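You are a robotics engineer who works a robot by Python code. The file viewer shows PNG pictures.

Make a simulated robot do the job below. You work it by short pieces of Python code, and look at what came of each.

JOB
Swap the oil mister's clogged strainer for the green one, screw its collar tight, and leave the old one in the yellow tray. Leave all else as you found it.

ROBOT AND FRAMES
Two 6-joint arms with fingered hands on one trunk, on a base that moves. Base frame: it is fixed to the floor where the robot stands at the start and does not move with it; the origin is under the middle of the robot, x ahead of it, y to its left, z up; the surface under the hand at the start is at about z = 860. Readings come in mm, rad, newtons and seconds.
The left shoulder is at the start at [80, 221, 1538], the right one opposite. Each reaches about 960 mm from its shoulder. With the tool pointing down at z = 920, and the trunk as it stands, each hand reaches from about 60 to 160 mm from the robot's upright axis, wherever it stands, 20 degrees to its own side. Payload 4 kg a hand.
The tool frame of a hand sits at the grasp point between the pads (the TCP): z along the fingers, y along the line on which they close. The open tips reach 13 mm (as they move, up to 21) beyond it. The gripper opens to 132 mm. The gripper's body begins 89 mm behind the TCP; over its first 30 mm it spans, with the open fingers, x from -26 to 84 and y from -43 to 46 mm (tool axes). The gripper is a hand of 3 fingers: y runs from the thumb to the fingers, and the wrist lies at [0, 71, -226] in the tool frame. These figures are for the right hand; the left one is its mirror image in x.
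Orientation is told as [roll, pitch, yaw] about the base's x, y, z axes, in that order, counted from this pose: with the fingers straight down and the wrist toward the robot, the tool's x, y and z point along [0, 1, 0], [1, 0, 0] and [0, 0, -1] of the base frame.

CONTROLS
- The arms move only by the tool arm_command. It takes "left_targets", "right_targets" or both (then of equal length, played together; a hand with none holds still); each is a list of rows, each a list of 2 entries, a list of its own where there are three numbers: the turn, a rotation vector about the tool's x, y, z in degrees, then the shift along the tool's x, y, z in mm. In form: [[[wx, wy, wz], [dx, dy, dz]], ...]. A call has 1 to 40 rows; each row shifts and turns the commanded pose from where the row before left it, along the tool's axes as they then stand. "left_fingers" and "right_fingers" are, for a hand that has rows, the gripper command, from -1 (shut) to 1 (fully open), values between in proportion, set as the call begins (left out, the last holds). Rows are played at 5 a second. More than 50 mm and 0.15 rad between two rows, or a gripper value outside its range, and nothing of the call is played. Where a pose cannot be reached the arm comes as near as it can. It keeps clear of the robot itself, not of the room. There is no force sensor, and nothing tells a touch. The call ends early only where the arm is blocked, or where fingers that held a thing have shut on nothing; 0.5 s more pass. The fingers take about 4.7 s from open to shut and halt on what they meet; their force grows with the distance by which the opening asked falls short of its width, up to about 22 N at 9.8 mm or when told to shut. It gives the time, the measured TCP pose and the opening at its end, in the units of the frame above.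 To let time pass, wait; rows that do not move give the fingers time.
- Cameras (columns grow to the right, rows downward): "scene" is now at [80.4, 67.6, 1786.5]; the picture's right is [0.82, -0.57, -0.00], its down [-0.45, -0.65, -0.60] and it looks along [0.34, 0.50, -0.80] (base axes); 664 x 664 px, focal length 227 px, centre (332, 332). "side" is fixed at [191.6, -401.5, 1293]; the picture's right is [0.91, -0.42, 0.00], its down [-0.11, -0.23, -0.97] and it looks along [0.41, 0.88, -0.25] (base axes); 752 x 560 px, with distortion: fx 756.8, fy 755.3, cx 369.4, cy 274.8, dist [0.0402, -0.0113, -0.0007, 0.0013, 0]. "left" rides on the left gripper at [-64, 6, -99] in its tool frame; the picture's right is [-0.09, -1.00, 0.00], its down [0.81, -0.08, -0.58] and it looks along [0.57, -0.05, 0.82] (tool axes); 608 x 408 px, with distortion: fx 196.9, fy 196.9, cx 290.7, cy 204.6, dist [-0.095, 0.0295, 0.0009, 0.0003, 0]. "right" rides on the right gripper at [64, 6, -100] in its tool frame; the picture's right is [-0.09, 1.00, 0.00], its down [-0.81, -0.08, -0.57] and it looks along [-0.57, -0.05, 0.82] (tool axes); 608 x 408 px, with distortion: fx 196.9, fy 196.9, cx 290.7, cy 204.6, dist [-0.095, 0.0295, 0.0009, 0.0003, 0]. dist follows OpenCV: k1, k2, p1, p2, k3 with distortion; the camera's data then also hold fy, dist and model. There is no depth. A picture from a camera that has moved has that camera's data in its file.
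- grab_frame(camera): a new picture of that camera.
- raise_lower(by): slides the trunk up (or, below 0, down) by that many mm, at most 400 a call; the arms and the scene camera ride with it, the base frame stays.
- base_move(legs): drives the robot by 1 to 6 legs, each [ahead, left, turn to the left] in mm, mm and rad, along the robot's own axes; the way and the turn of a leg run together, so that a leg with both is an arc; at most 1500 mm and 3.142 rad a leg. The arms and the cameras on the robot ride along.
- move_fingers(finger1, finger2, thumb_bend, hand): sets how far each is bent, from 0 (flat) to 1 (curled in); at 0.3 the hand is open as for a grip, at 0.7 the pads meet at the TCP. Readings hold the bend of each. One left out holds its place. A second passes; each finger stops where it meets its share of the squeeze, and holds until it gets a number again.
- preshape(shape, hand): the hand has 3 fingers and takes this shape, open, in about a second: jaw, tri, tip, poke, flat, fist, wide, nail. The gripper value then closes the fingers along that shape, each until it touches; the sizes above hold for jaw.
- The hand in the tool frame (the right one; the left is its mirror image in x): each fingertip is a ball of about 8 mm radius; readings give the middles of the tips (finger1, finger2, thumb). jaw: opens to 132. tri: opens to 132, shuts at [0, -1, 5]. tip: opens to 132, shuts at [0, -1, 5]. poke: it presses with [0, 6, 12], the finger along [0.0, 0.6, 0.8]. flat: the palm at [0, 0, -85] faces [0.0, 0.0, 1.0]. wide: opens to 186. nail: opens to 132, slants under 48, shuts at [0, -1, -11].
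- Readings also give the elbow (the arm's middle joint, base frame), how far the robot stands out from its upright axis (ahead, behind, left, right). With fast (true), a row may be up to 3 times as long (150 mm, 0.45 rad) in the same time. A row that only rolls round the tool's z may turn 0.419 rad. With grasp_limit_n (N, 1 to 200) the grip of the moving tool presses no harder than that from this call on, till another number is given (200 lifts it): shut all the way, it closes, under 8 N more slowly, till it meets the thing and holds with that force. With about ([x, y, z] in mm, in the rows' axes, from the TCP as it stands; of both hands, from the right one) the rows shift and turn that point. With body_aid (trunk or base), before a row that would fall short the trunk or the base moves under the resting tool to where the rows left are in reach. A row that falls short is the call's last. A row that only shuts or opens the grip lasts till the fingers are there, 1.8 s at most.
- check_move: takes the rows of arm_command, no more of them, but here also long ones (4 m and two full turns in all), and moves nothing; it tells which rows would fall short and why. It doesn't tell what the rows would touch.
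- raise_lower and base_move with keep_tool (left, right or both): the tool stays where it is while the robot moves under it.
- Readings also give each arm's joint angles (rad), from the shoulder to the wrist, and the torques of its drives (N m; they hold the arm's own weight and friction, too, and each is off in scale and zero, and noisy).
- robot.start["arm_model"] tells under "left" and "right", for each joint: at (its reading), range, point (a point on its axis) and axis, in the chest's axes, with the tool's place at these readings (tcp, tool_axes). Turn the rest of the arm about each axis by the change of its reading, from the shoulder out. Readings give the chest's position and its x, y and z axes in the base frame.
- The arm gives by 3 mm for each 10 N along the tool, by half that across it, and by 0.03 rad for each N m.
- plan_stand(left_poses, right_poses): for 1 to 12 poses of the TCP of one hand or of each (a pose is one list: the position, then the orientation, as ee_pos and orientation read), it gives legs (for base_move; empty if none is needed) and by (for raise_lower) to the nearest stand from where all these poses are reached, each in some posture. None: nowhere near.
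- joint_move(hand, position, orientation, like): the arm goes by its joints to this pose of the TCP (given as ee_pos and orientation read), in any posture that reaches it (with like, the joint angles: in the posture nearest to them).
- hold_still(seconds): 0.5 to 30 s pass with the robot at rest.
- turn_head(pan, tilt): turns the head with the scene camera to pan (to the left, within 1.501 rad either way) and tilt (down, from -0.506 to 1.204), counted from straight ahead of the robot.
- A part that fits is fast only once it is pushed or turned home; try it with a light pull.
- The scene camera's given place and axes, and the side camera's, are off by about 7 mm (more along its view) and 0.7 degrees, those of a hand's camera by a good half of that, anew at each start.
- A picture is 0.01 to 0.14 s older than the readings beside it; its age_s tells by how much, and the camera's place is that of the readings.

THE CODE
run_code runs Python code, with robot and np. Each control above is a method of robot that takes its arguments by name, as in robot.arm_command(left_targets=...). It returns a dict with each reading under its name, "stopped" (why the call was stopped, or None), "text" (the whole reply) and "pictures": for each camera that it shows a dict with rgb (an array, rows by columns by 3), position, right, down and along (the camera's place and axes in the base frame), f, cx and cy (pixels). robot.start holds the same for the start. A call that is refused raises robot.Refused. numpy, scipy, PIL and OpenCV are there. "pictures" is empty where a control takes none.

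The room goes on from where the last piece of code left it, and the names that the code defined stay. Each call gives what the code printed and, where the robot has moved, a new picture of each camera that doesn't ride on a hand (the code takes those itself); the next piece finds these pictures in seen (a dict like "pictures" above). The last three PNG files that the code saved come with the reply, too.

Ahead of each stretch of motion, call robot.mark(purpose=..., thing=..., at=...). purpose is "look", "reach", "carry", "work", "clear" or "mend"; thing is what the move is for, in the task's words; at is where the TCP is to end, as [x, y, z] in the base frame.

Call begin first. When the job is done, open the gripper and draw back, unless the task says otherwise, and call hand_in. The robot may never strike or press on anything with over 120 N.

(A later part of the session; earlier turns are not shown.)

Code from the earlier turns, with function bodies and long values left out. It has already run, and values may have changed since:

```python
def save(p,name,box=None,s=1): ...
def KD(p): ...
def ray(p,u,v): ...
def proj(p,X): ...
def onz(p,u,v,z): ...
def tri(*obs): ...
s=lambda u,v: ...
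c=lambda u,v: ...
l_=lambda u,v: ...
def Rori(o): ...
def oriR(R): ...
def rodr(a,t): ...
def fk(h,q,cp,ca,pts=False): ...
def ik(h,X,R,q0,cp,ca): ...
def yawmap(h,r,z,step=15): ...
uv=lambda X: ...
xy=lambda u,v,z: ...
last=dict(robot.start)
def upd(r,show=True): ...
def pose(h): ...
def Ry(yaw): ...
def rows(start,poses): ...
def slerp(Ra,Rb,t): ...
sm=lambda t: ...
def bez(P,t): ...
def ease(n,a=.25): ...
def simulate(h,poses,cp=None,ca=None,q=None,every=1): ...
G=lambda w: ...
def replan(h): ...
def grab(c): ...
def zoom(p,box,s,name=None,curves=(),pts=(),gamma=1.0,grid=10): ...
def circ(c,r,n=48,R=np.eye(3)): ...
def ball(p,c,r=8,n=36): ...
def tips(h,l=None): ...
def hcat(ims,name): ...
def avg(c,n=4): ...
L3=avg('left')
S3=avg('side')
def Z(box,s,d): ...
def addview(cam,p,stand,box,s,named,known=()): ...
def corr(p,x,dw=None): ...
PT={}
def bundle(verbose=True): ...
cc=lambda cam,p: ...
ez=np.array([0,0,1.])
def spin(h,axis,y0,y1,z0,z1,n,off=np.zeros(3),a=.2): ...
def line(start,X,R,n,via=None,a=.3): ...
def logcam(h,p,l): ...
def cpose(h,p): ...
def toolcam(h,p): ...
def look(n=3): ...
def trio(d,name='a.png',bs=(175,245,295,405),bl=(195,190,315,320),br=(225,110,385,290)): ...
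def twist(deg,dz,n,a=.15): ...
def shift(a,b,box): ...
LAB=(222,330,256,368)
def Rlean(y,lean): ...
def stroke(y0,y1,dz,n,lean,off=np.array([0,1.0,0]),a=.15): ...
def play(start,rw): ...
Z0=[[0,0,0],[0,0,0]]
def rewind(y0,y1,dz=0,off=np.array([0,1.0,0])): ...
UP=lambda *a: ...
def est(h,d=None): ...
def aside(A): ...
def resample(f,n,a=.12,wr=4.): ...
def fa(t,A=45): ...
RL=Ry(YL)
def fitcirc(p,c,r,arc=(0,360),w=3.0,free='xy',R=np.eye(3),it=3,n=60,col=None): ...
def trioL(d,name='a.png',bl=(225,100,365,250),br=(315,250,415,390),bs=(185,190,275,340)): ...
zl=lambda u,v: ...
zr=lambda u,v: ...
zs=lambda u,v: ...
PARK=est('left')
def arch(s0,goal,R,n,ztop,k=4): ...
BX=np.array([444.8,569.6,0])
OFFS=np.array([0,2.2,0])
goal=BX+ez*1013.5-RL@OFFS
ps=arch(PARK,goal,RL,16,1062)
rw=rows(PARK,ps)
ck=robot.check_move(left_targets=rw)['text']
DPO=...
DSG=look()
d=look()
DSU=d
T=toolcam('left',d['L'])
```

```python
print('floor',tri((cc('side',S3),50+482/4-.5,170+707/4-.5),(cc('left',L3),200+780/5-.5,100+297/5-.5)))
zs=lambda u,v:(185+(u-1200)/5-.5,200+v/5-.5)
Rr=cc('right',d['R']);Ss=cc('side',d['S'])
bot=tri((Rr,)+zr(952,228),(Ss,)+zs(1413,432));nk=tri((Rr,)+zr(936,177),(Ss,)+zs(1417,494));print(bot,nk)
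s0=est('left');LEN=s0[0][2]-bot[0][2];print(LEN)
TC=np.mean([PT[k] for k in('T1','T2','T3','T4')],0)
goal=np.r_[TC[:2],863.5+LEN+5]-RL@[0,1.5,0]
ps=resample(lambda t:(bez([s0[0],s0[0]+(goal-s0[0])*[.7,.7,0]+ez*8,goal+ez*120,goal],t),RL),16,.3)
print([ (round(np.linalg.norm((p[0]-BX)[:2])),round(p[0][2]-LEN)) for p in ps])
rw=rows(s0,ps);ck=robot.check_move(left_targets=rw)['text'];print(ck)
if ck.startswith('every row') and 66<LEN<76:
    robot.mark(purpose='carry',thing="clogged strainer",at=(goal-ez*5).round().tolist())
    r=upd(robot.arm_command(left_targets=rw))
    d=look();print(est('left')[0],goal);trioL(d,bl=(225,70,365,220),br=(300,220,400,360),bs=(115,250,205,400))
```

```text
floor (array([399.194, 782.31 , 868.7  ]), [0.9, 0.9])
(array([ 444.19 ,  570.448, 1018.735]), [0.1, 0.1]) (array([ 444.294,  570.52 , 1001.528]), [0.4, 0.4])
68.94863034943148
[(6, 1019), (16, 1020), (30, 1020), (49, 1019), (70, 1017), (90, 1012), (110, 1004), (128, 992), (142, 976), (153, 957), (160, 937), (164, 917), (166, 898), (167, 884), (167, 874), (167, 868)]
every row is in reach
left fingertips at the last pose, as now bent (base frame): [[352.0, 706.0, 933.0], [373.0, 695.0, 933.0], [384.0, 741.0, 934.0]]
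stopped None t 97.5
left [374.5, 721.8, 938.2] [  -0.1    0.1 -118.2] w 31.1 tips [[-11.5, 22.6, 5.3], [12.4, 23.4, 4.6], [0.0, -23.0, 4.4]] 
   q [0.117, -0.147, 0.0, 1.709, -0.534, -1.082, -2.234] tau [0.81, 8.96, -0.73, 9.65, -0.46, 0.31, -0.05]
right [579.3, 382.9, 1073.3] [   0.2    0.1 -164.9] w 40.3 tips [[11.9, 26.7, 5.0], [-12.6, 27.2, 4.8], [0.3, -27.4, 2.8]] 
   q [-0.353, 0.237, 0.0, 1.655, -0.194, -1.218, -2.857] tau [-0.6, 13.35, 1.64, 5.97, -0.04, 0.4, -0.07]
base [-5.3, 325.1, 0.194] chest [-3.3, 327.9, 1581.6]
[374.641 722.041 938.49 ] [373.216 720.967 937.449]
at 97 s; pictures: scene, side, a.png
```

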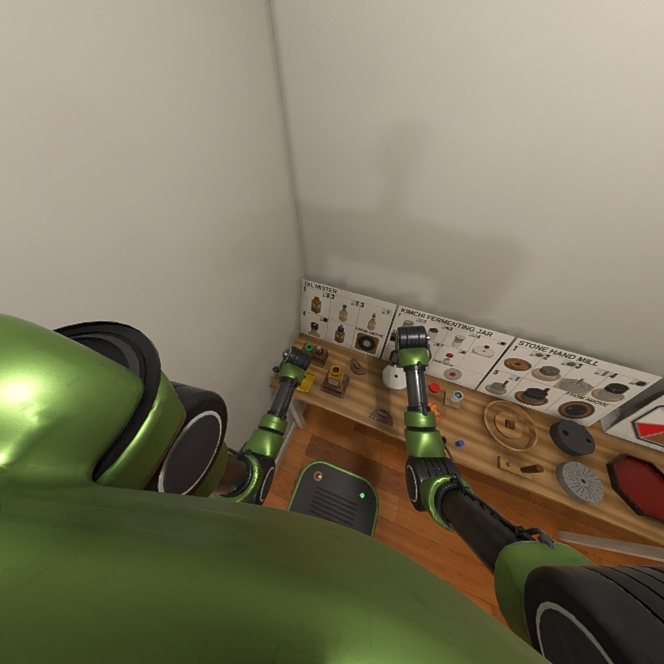

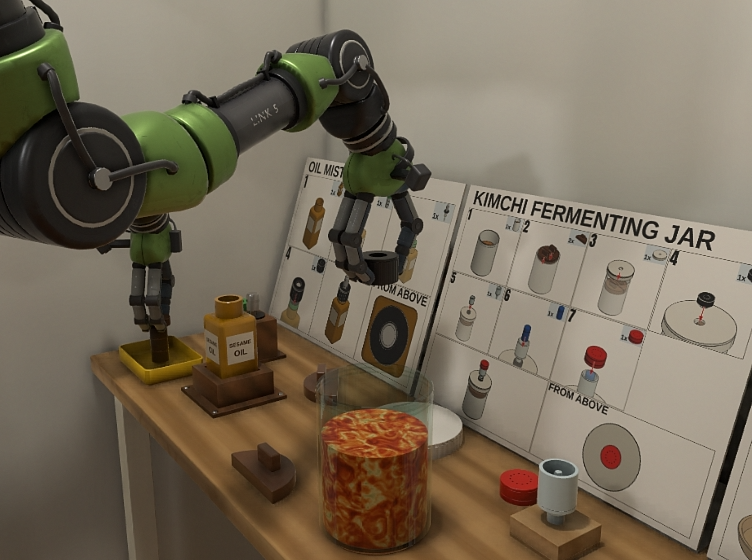

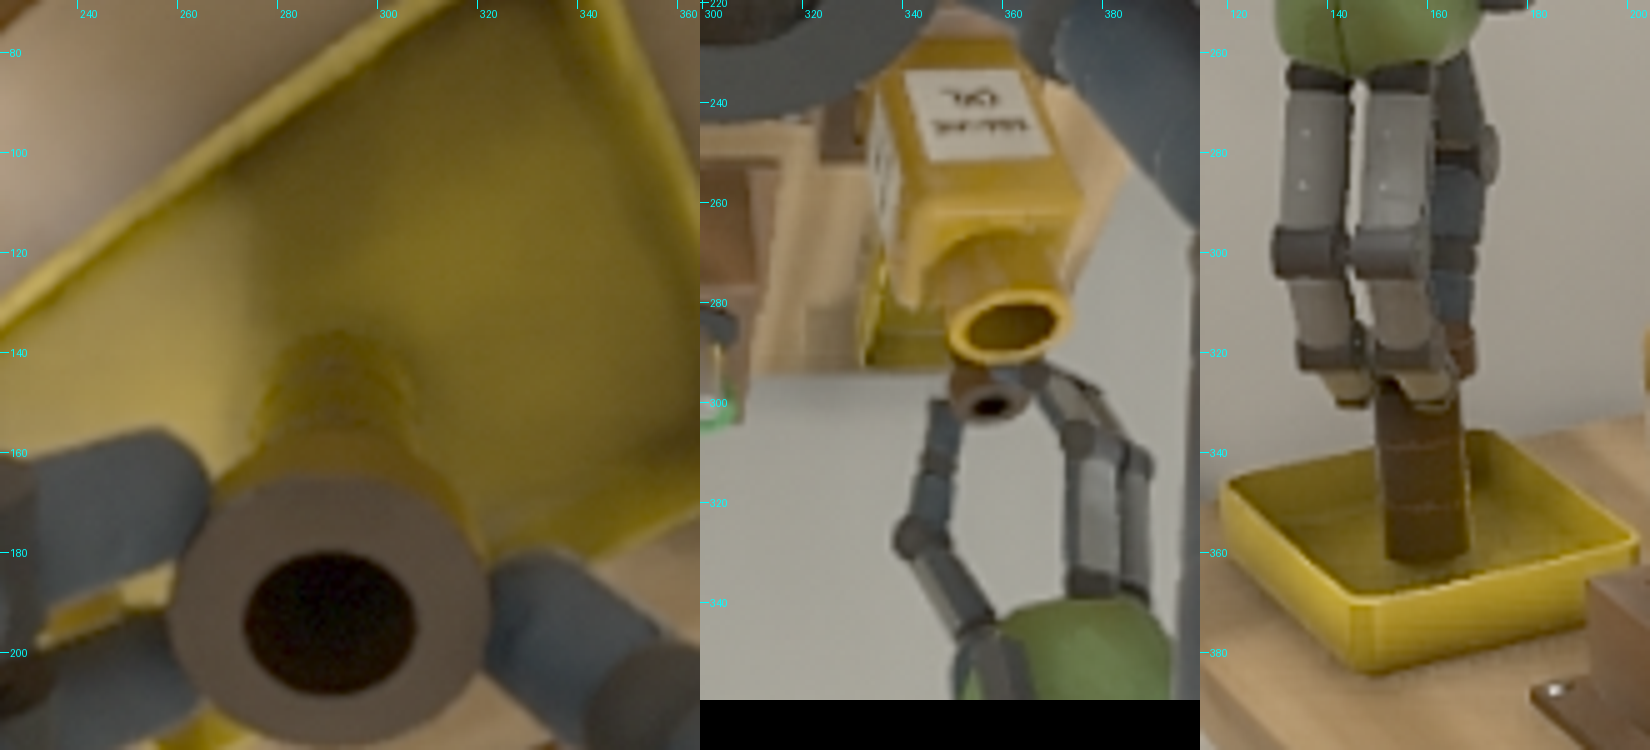

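```python
dA=d
for i in range(3):
    upd(robot.arm_command(left_targets=UP(-1.5,-1.5) if i==0 else UP(-2)),False)
    d=look();a=shift(dA['S'],d['S'],(148,346,172,366));b=shift(dA['S'],d['S'],(128,255,170,275))
    bo=fitcirc(toolcam('left',d['L']),[0,2,-1.2],9.7,free='xyr')[0]
    print(i,est('left')[0],'strainer',a,'hand',b,bo,last['left_joint torques'],last['left_joint angles'])
    if a[1]/.56<3+2*i-0.8: break
trioL(d,bl=(225,70,365,220),br=(300,220,400,360),bs=(115,250,205,400))
```

```text
0 [373.839 720.399 936.184] strainer [-0.29  0.21  0.94] hand [-0.12  1.81  0.99] [ 0.441  1.418 -1.2    9.809] [0.81, 7.76, -0.64, 9.34, -0.41, 0.3, -0.12] [0.115, -0.148, 0.0, 1.703, -0.538, -1.077, -2.227]
at 98 s; pictures: scene, side, a.png
```

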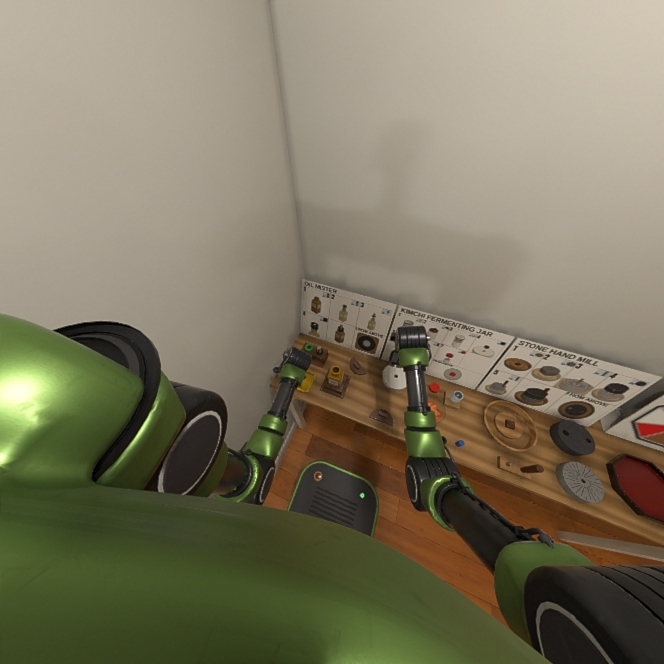

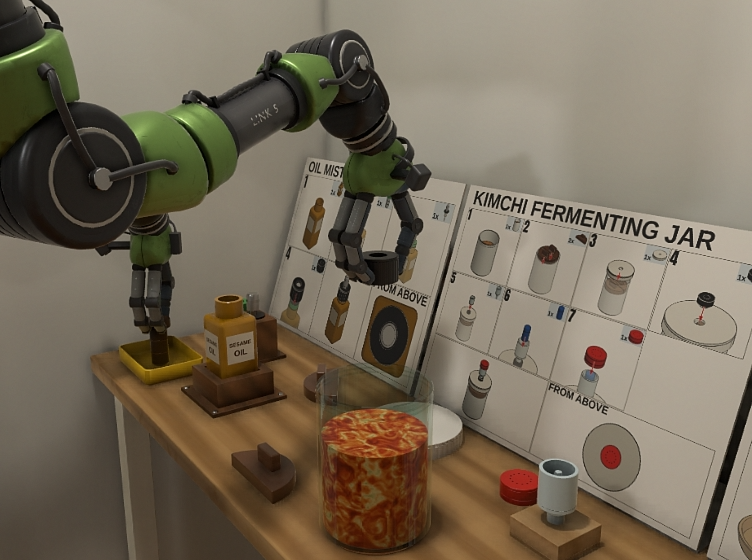

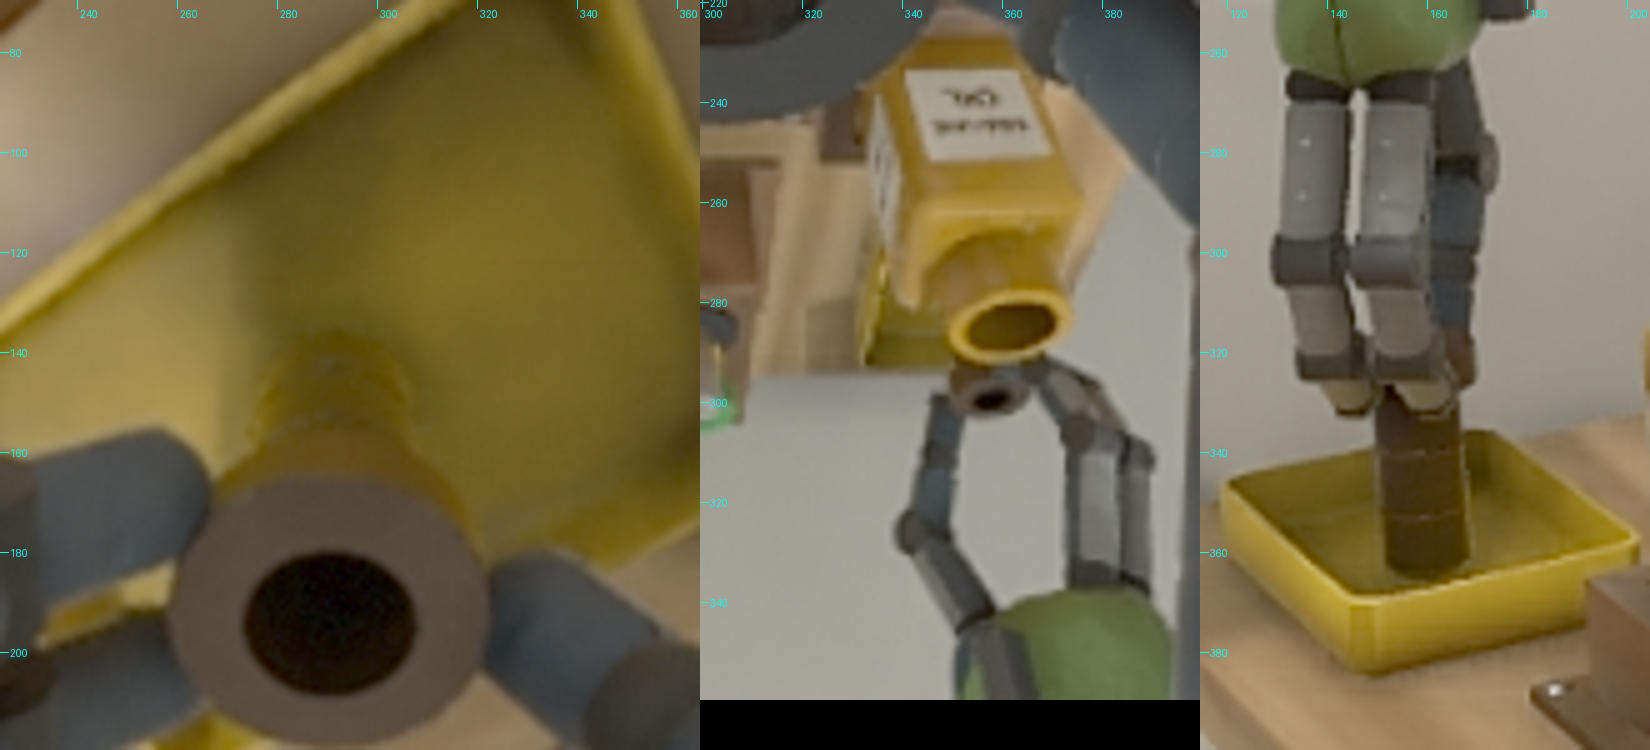

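```python
dA=d
for i in range(2):
    upd(robot.arm_command(left_targets=UP(-1.5,-1.5) if i==0 else UP(-1.5)),False)
    d=look();a=shift(dA['S'],d['S'],(153,335,165,358));b=shift(dA['S'],d['S'],(128,255,170,275))
    bo=fitcirc(toolcam('left',d['L']),[0,2,-1.2],9.7,free='xyr')[0]
    print(i,est('left')[0],'strainer',a,'hand',b,bo,last['left_joint torques'],last['left_joint angles'])
    if b[1]/.6<3+1.5*i-0.6 or abs(bo[0]-.44)>.15: break
trioL(d,bl=(225,70,365,220),br=(300,220,400,360),bs=(115,250,205,400))
```

```text
0 [373.533 721.715 933.9  ] strainer [-0.74  0.77  0.88] hand [-0.48  1.22  0.99] [ 0.616  1.315 -1.2    9.855] [0.9, 7.7, -0.7, 8.05, -0.27, 0.16, -0.09] [0.119, -0.148, 0.0, 1.696, -0.538, -1.068, -2.227]
at 99 s; pictures: scene, side, a.png
```

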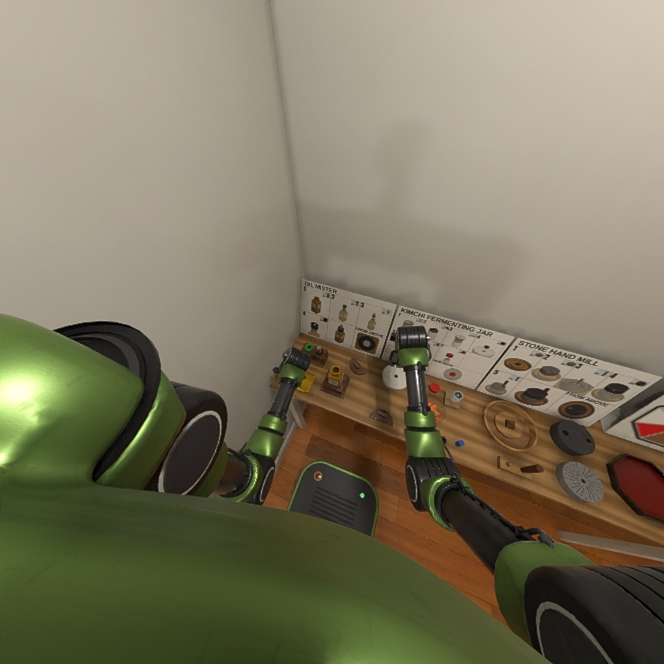

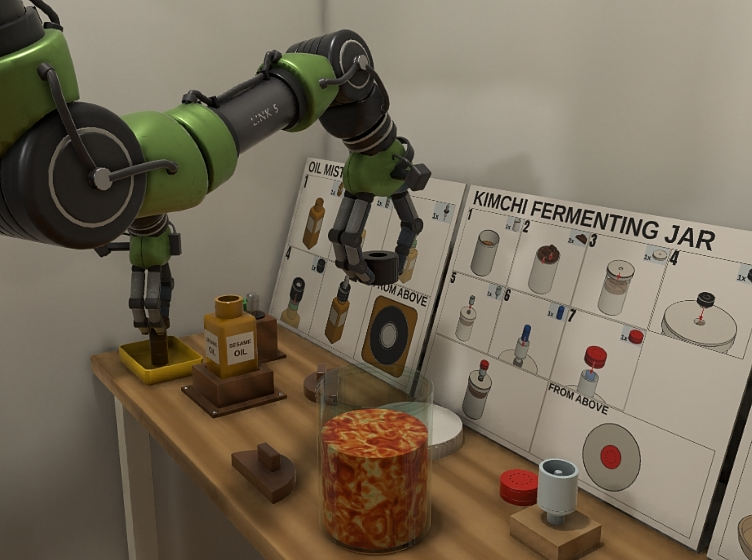

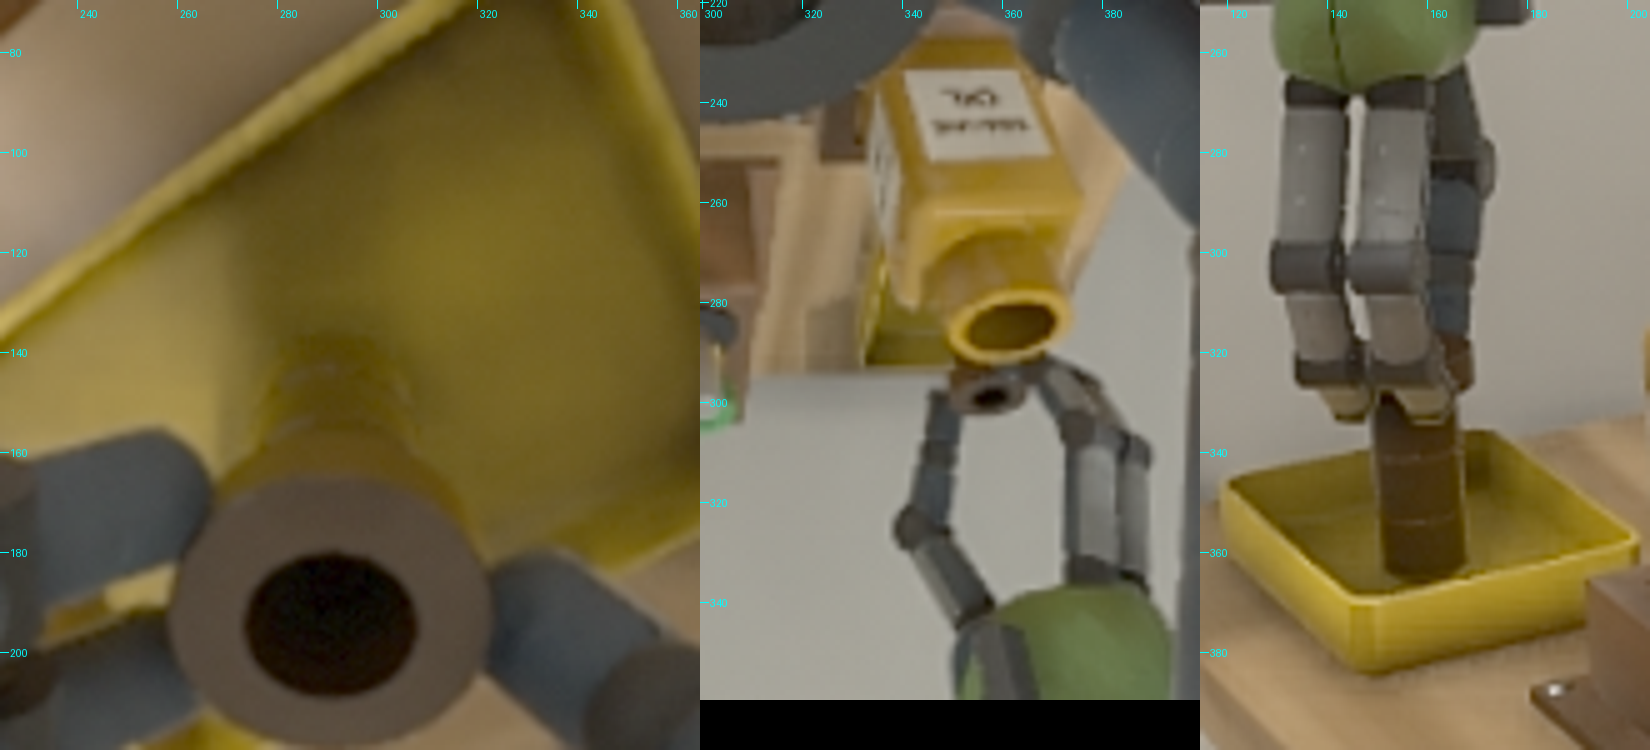

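```python
Lp=cc('left',DPO['L']);print('table end',uv(onz(Lp,466,2,861)),uv(onz(Lp,473,150,861)))
X,R=est('left',DPO);g=fitcirc(toolcam('left',DPO['L']),[-31.5,-36,13],9.8,free='xyr');print(g,X+R@g[0][:3])
GR=np.r_[(X+R@g[0][:3])[:2],941.5];RG=Ry(-133)
goal=GR+ez*5-RG@[0.3,1.5,0]
robot.mark(purpose='clear',thing="clogged strainer",at=[374,722,975])
r=upd(robot.arm_command(left_targets=[Z0],left_fingers=G(50)),False);print(last['left_width'])
d=look();print(fitcirc(toolcam('left',d['L']),[0,2,-2.2],9.7,free='xyr'))
s0=est('left');ps=arch(s0,goal,RG,15,1005);print([ (round(np.linalg.norm((p[0]-goal)[:2])),round(p[0][2])) for p in ps])
rw=rows(s0,ps);ck=robot.check_move(left_targets=rw+UP(40,40))['text'];print(ck)
trioL(d,bl=(225,90,365,240),br=(300,220,400,360),bs=(115,250,205,400))
```

```text
table end [616.37  753.702 861.   ] [741.315 750.438 861.   ]
(array([-31.183, -36.974,  13.   ,   9.803]), 0.08134173310933734) [505.337 748.42  941.185]
49.5
(array([ 1.047,  0.693, -2.2  ,  9.913]), 0.07747186223009858)
[(136, 938), (136, 948), (135, 962), (130, 979), (117, 991), (100, 997), (82, 1000), (64, 1001), (46, 1000), (28, 997), (12, 990), (2, 976), (0, 962), (0, 952), (0, 946)]
every row is in reach
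left fingertips at the last pose, as now bent (base frame): [[475.0, 733.0, 1021.0], [493.0, 717.0, 1021.0], [529.0, 773.0, 1022.0]]
at 100 s; pictures: scene, side, a.png
```

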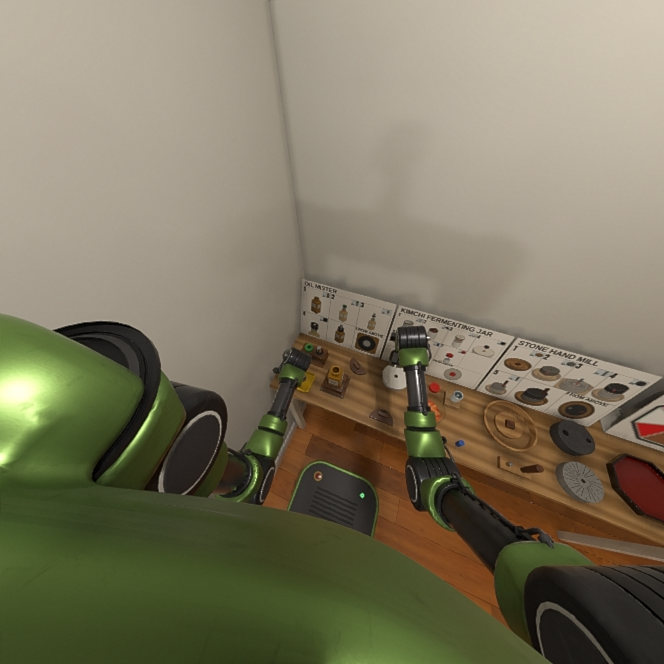

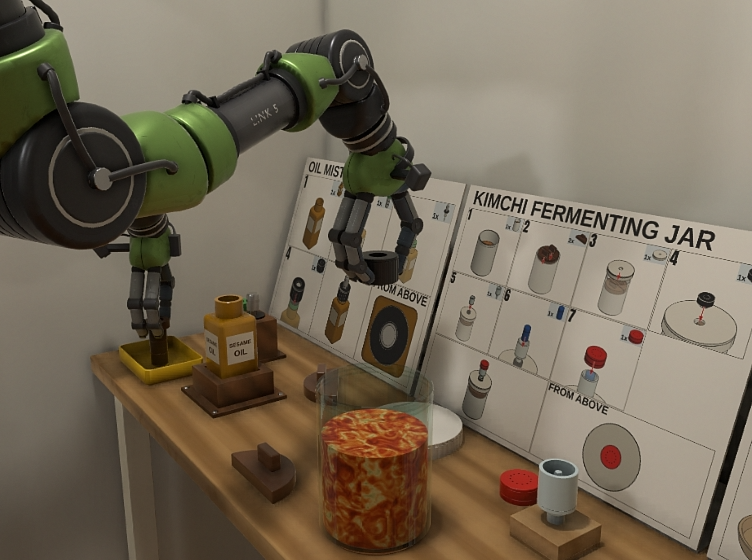

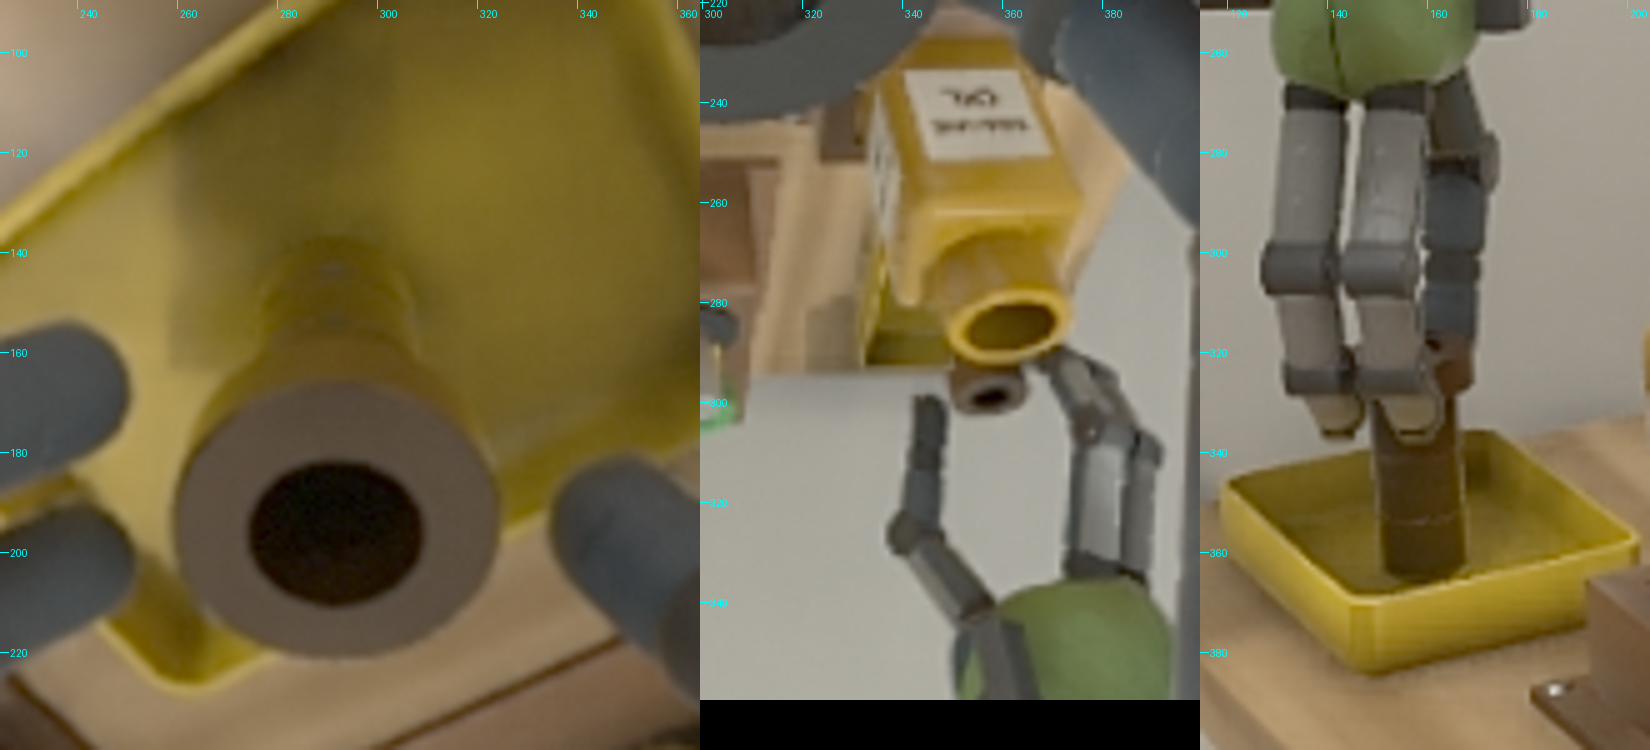

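```python
robot.mark(purpose='reach',thing="green strainer",at=(goal-ez*4).round().tolist())
r=upd(robot.arm_command(left_targets=rw))
d=look();print(est('left')[0],goal);trioL(d,bl=(215,105,365,255),br=(255,250,355,390),bs=(195,220,285,370));T=toolcam('left',d['L'])
z=est('left')[0][2]-941.5;print(fitcirc(T,[0,2,z],9.8,free='xyr',w=5),fitcirc(T,[0,2,z],9.81,free='xyz',w=5),fitcirc(T,[0,2,z],18.3,(-100,100),free='xyr',w=4))
```

```text
stopped None t 103.6
left [506.3, 749.7, 946.5] [  -0.2   -0.3 -132.8] w 49.6 tips [[-12.1, 32.0, 5.1], [11.6, 33.7, 4.8], [0.4, -34.1, 4.5]] 
   q [0.12, 0.19, 0.0, 1.353, -0.396, -0.953, -2.499] tau [0.64, 16.84, -0.49, 9.74, -0.4, 0.38, -0.12]
right [579.5, 383.0, 1073.1] [   0.2   -0.1 -164.9] w 40.3 tips [[11.9, 26.7, 5.0], [-12.6, 27.2, 4.8], [0.3, -27.4, 2.8]] 
   q [-0.354, 0.236, 0.0, 1.656, -0.195, -1.22, -2.857] tau [-0.49, 13.09, 0.79, 6.72, -0.05, 0.21, -0.01]
base [-5.3, 325.1, 0.194] chest [-1.8, 327.5, 1581.5]
[506.79  750.177 946.281] [506.141 749.722 946.5  ]
(array([0.155, 2.429, 4.781, 9.73 ]), 0.11960307311658971) (array([0.616, 2.401, 5.542, 9.81 ]), 0.11779273948060433) (array([-0.002,  2.467,  4.781, 18.416]), 0.24720207920619847)
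at 104 s; pictures: scene, side, a.png
```

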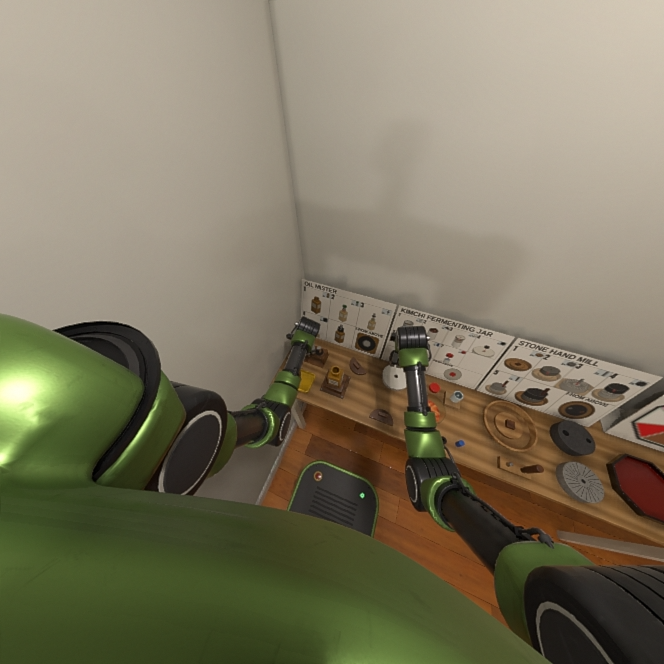

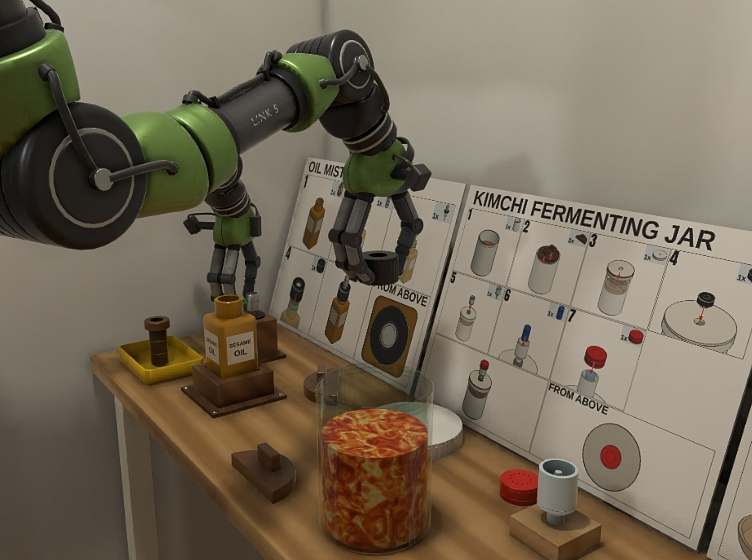

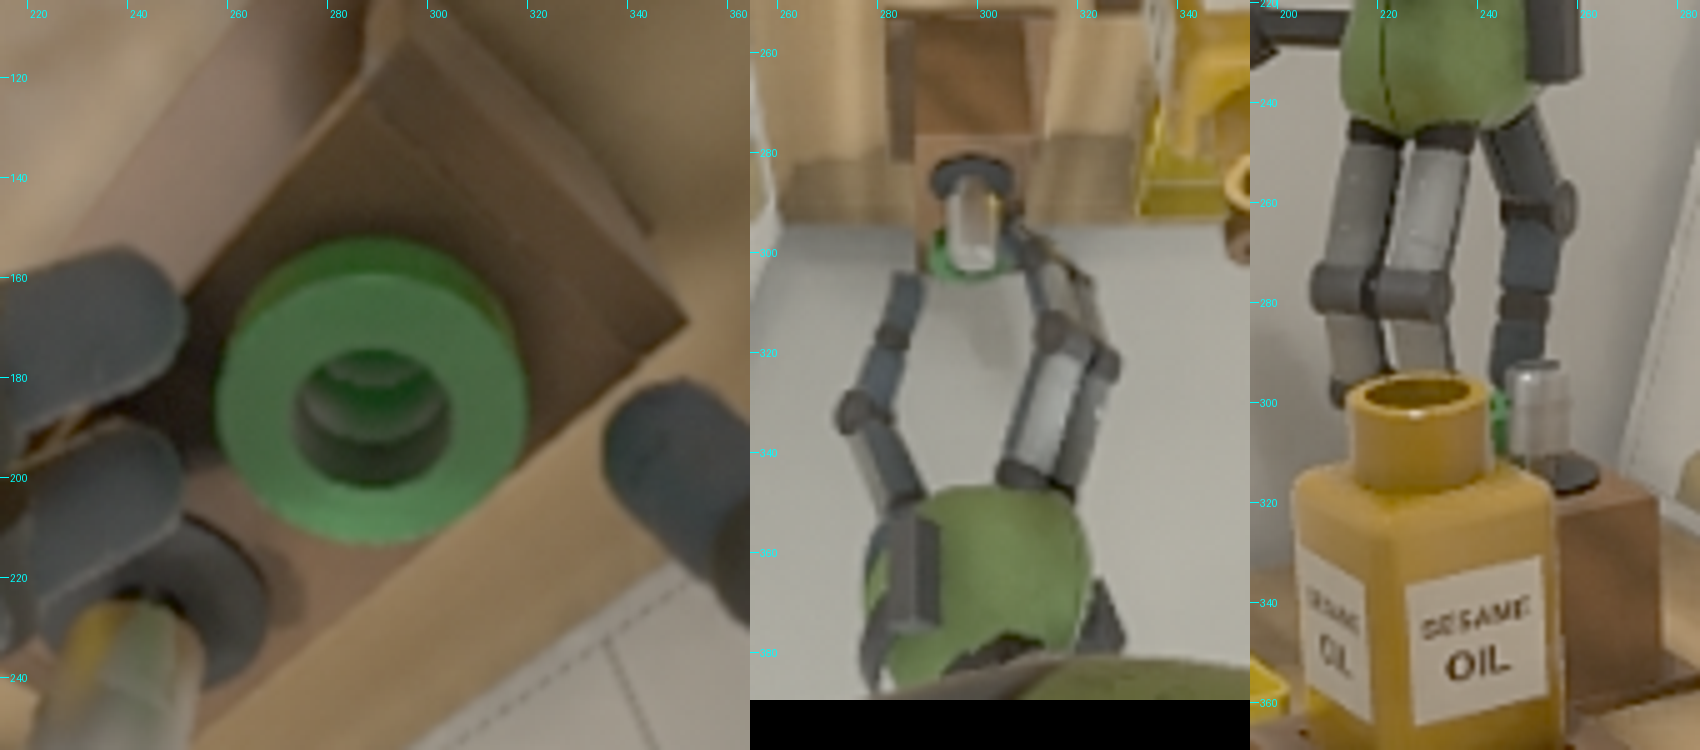

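```python
upd(robot.arm_command(left_targets=[[[0,0,0],[0,0.5,2.5]],[[0,0,0],[0,0.4,1.5]],Z0],left_fingers=G(42)),False)
r=upd(robot.arm_command(left_targets=[Z0,Z0,Z0],left_fingers=-1,grasp_limit_n=10))
d=look();DGG=d;trioL(d,bl=(215,105,365,255),br=(255,250,355,390),bs=(195,220,285,370));T=toolcam('left',d['L'])
g=fitcirc(T,[0,2,1],9.8,free='xyr',w=4);print(est('left')[0],g)
if 28<last['left_width']<34 and abs(g[0][0])<1.5:
    robot.mark(purpose='carry',thing="green strainer",at=[446,571,1015])
    r=upd(robot.arm_command(left_targets=UP(2,4,7,10,12,12,12,10,6)))
    d=look();trioL(d,'b.png',bl=(215,105,365,255),br=(255,250,355,390),bs=(195,220,285,370));T=toolcam('left',d['L'])
    print(est('left')[0],fitcirc(T,[0,2,1],9.8,free='xyr',w=4))
```

```text
stopped None t 106.4
left [505.0, 749.0, 941.7] [  -0.2   -0.3 -132.8] w 31.8 tips [[-12.9, 22.7, 4.7], [11.0, 22.8, 4.6], [-0.6, -23.2, 3.9]] 
   q [0.12, 0.188, 0.0, 1.344, -0.398, -0.942, -2.494] tau [0.22, 15.53, -0.8, 9.26, -0.4, 0.35, -0.14]
right [579.4, 383.0, 1073.3] [   0.2    0.1 -164.9] w 40.3 tips [[11.9, 26.7, 5.0], [-12.6, 27.2, 4.8], [0.3, -27.4, 2.8]] 
   q [-0.354, 0.236, 0.0, 1.656, -0.195, -1.22, -2.857] tau [-0.97, 12.24, 1.17, 6.02, -0.04, 0.26, 0.12]
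base [-5.3, 325.1, 0.194] chest [-2.1, 327.4, 1581.5]
[504.893 748.98  941.655] (array([1.128, 1.433, 1.   , 9.77 ]), 0.1079655172243069)
stopped None t 108.8
left [506.0, 748.6, 1016.8] [  -0.2   -0.3 -132.8] w 31.8 tips [[-12.9, 22.7, 4.7], [11.0, 22.8, 4.6], [-0.6, -23.2, 3.9]] 
   q [0.12, 0.178, 0.0, 1.574, -0.353, -1.147, -2.587] tau [0.32, 17.19, -1.08, 10.29, -0.29, 0.29, -0.12]
right [579.4, 383.0, 1073.3] [   0.2    0.1 -164.9] w 40.3 tips [[11.9, 26.7, 5.0], [-12.6, 27.2, 4.8], [0.3, -27.4, 2.8]] 
   q [-0.354, 0.236, 0.0, 1.656, -0.195, -1.22, -2.857] tau [-0.76, 12.17, 0.44, 6.01, 0.05, 0.38, 0.0]
base [-5.3, 325.1, 0.194] chest [-2.0, 327.5, 1581.5]
[ 506.23   748.577 1016.67 ] (array([1.134, 1.389, 1.   , 9.741]), 0.10464880381170882)
at 109 s; pictures: scene, side, a.png, b.png
```

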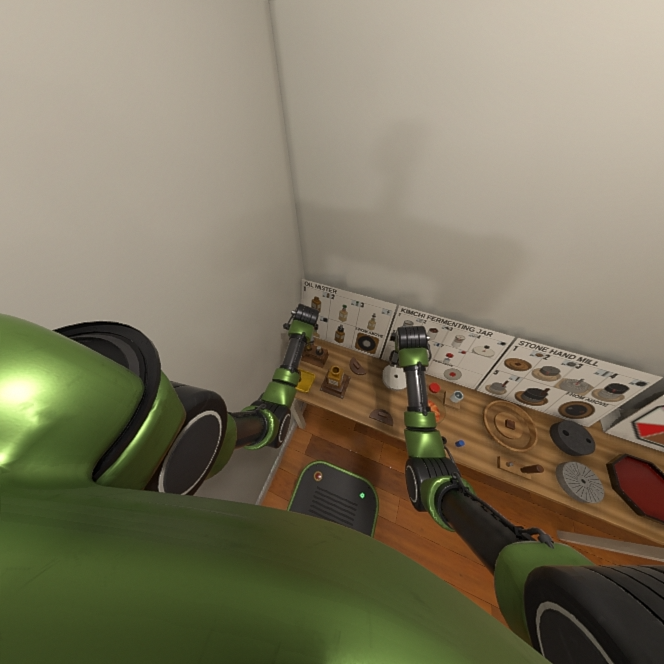

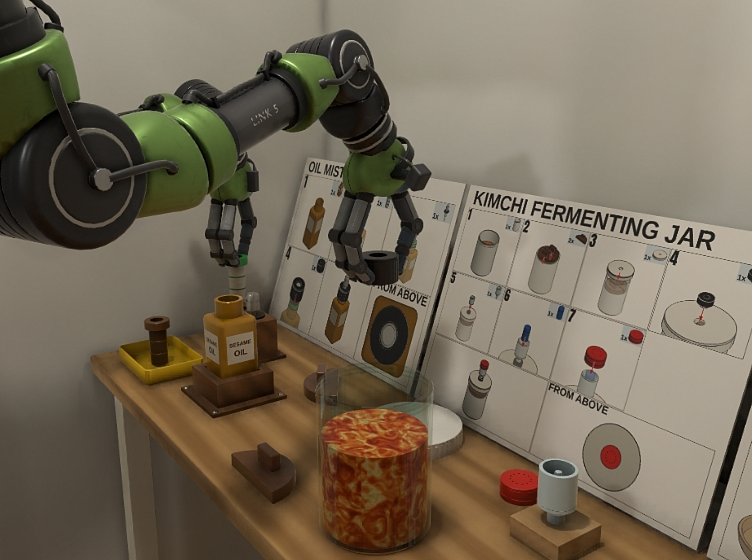

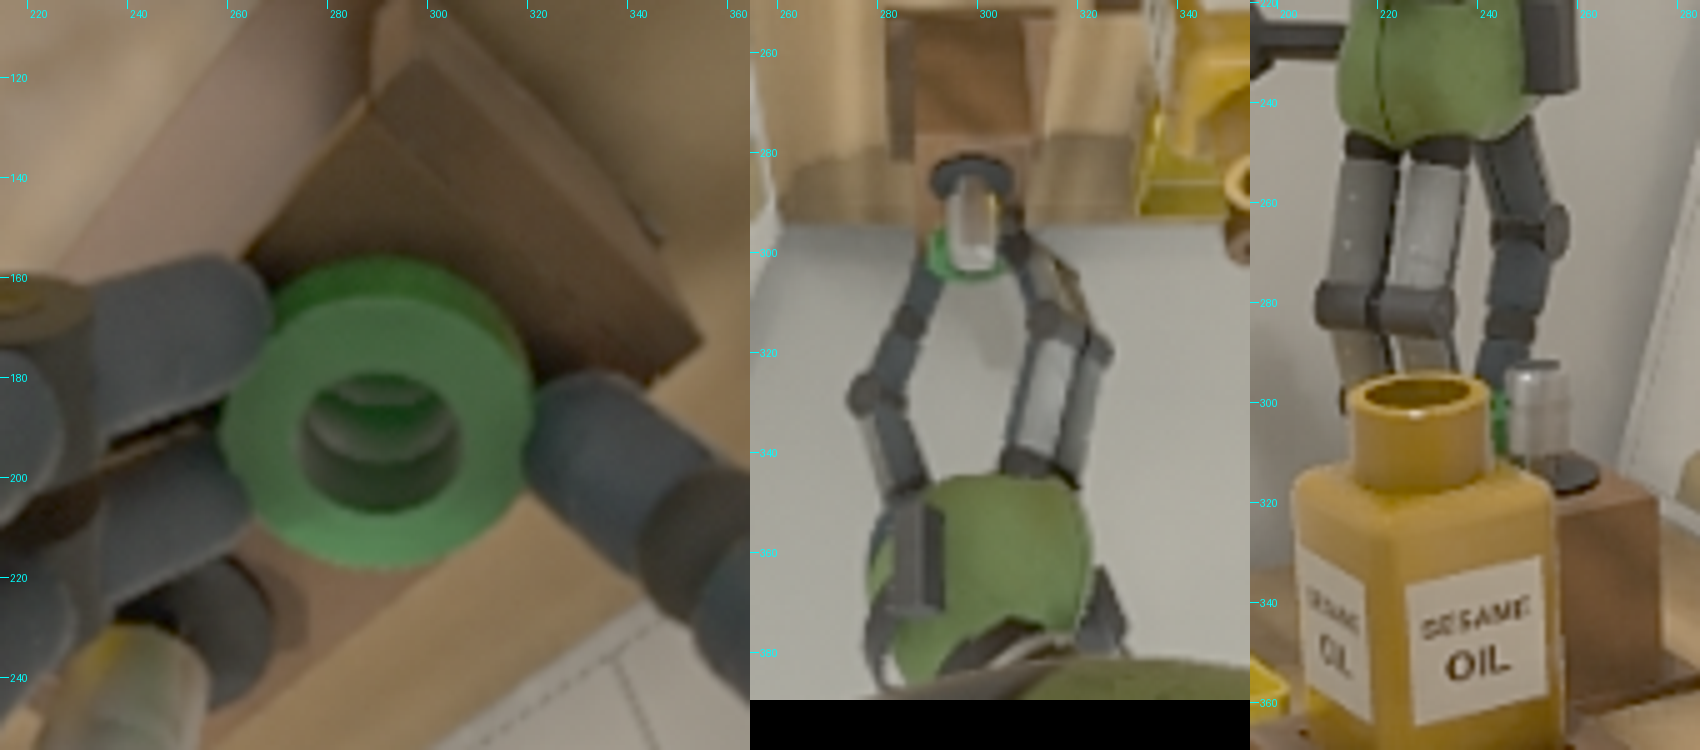

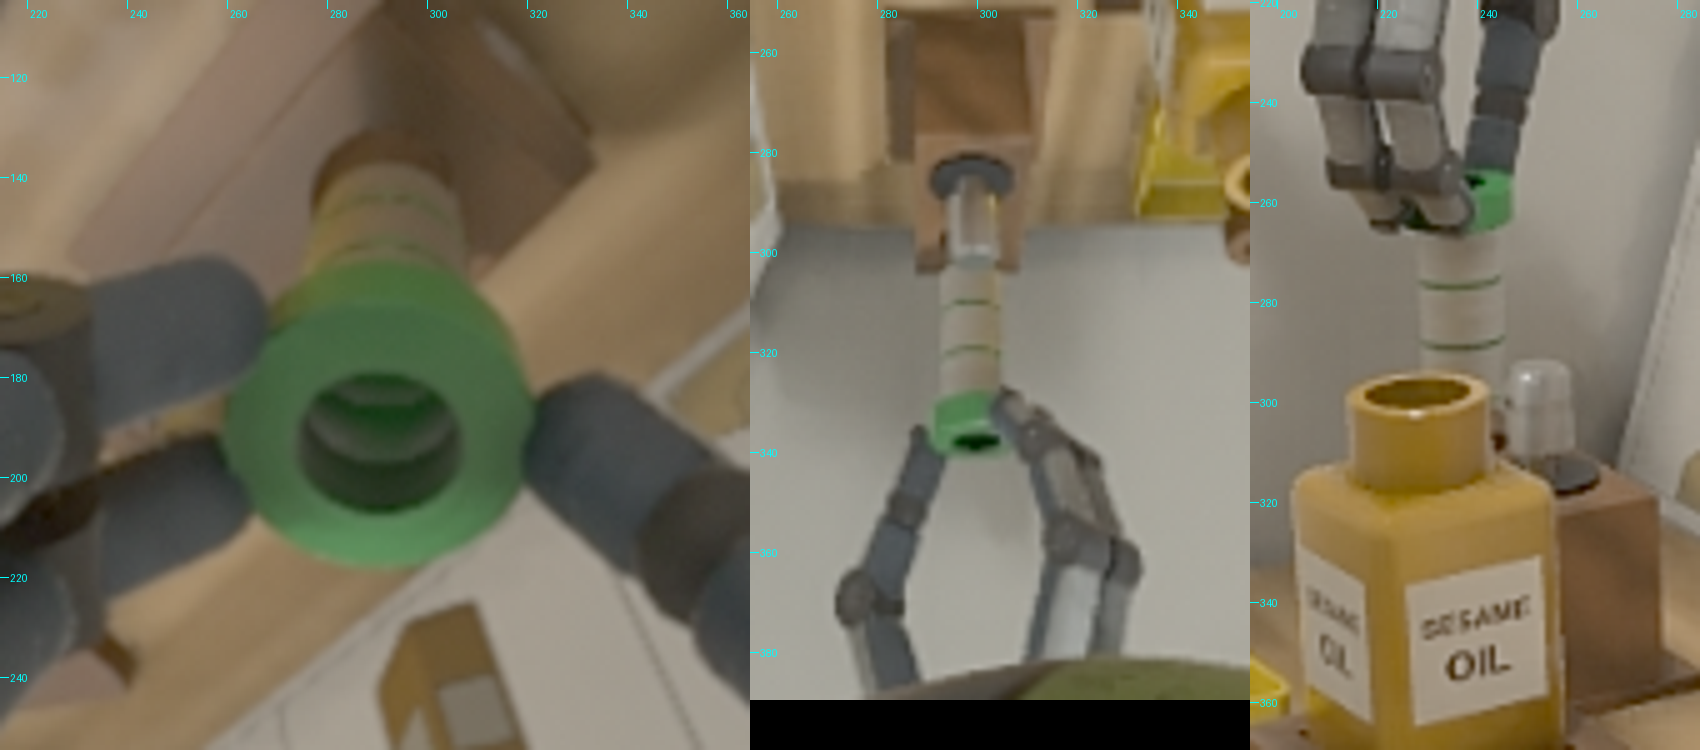

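```python
s0=est('left');NK=np.array([444.6,569.6,0]);goal=NK+ez*1086-RG@[0.9,1.0,0]
ps=resample(lambda t:(bez([s0[0],np.r_[s0[0][:2],1085],np.r_[s0[0][:2],1105],goal+ez*25,goal+ez*20,goal],t),RG),15,.25)
print([ (round(np.linalg.norm((p[0]-goal)[:2])),round(p[0][2]-71.5)) for p in ps])
rw=rows(s0,ps);ck=robot.check_move(left_targets=rw+UP(-35,-38))['text'];print(ck)
if ck.startswith('every row'):
    r=upd(robot.arm_command(left_targets=rw))
    d=look();print(est('left')[0],goal)
    def duo(d,name='a.png'): hcat([zoom(d['L'],(260,115,320,225),7,gamma=.55),zoom(d['R'],(335,262,395,362),8,gamma=.6),zoom(d['S'],(200,222,255,322),8,gamma=.6)],name)
    duo(d);duo(DSU,'b.png')
```

```text
[(188, 951), (188, 962), (186, 978), (177, 997), (162, 1010), (144, 1018), (124, 1024), (105, 1028), (85, 1030), (64, 1032), (44, 1032), (24, 1031), (8, 1028), (0, 1020), (0, 1014)]
every row is in reach
left fingertips at the last pose, as now bent (base frame): [[420.0, 563.0, 1008.0], [437.0, 545.0, 1008.0], [460.0, 588.0, 1009.0]]
stopped None t 112.5
left [445.1, 572.2, 1085.4] [   0.     0.1 -132.8] w 31.2 tips [[-11.5, 22.6, 5.1], [11.7, 23.2, 3.7], [-0.5, -23.8, 4.4]] 
   q [-0.302, -0.002, 0.0, 1.991, -0.546, -1.531, -2.316] tau [0.27, 11.38, -0.58, 9.65, -0.28, 0.34, -0.2]
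right [579.5, 382.7, 1073.3] [   0.2    0.1 -164.9] w 40.3 tips [[11.9, 26.7, 5.0], [-12.6, 27.2, 4.8], [0.3, -27.4, 2.8]] 
   q [-0.353, 0.237, 0.0, 1.655, -0.195, -1.218, -2.857] tau [-0.8, 12.49, 1.05, 6.31, 0.03, 0.25, -0.05]
base [-5.3, 325.1, 0.194] chest [-3.0, 328.7, 1582.7]
[ 444.537  572.099 1085.617] [ 444.624  570.945 1086.   ]
at 112 s; pictures: scene, side, a.png, b.png
```

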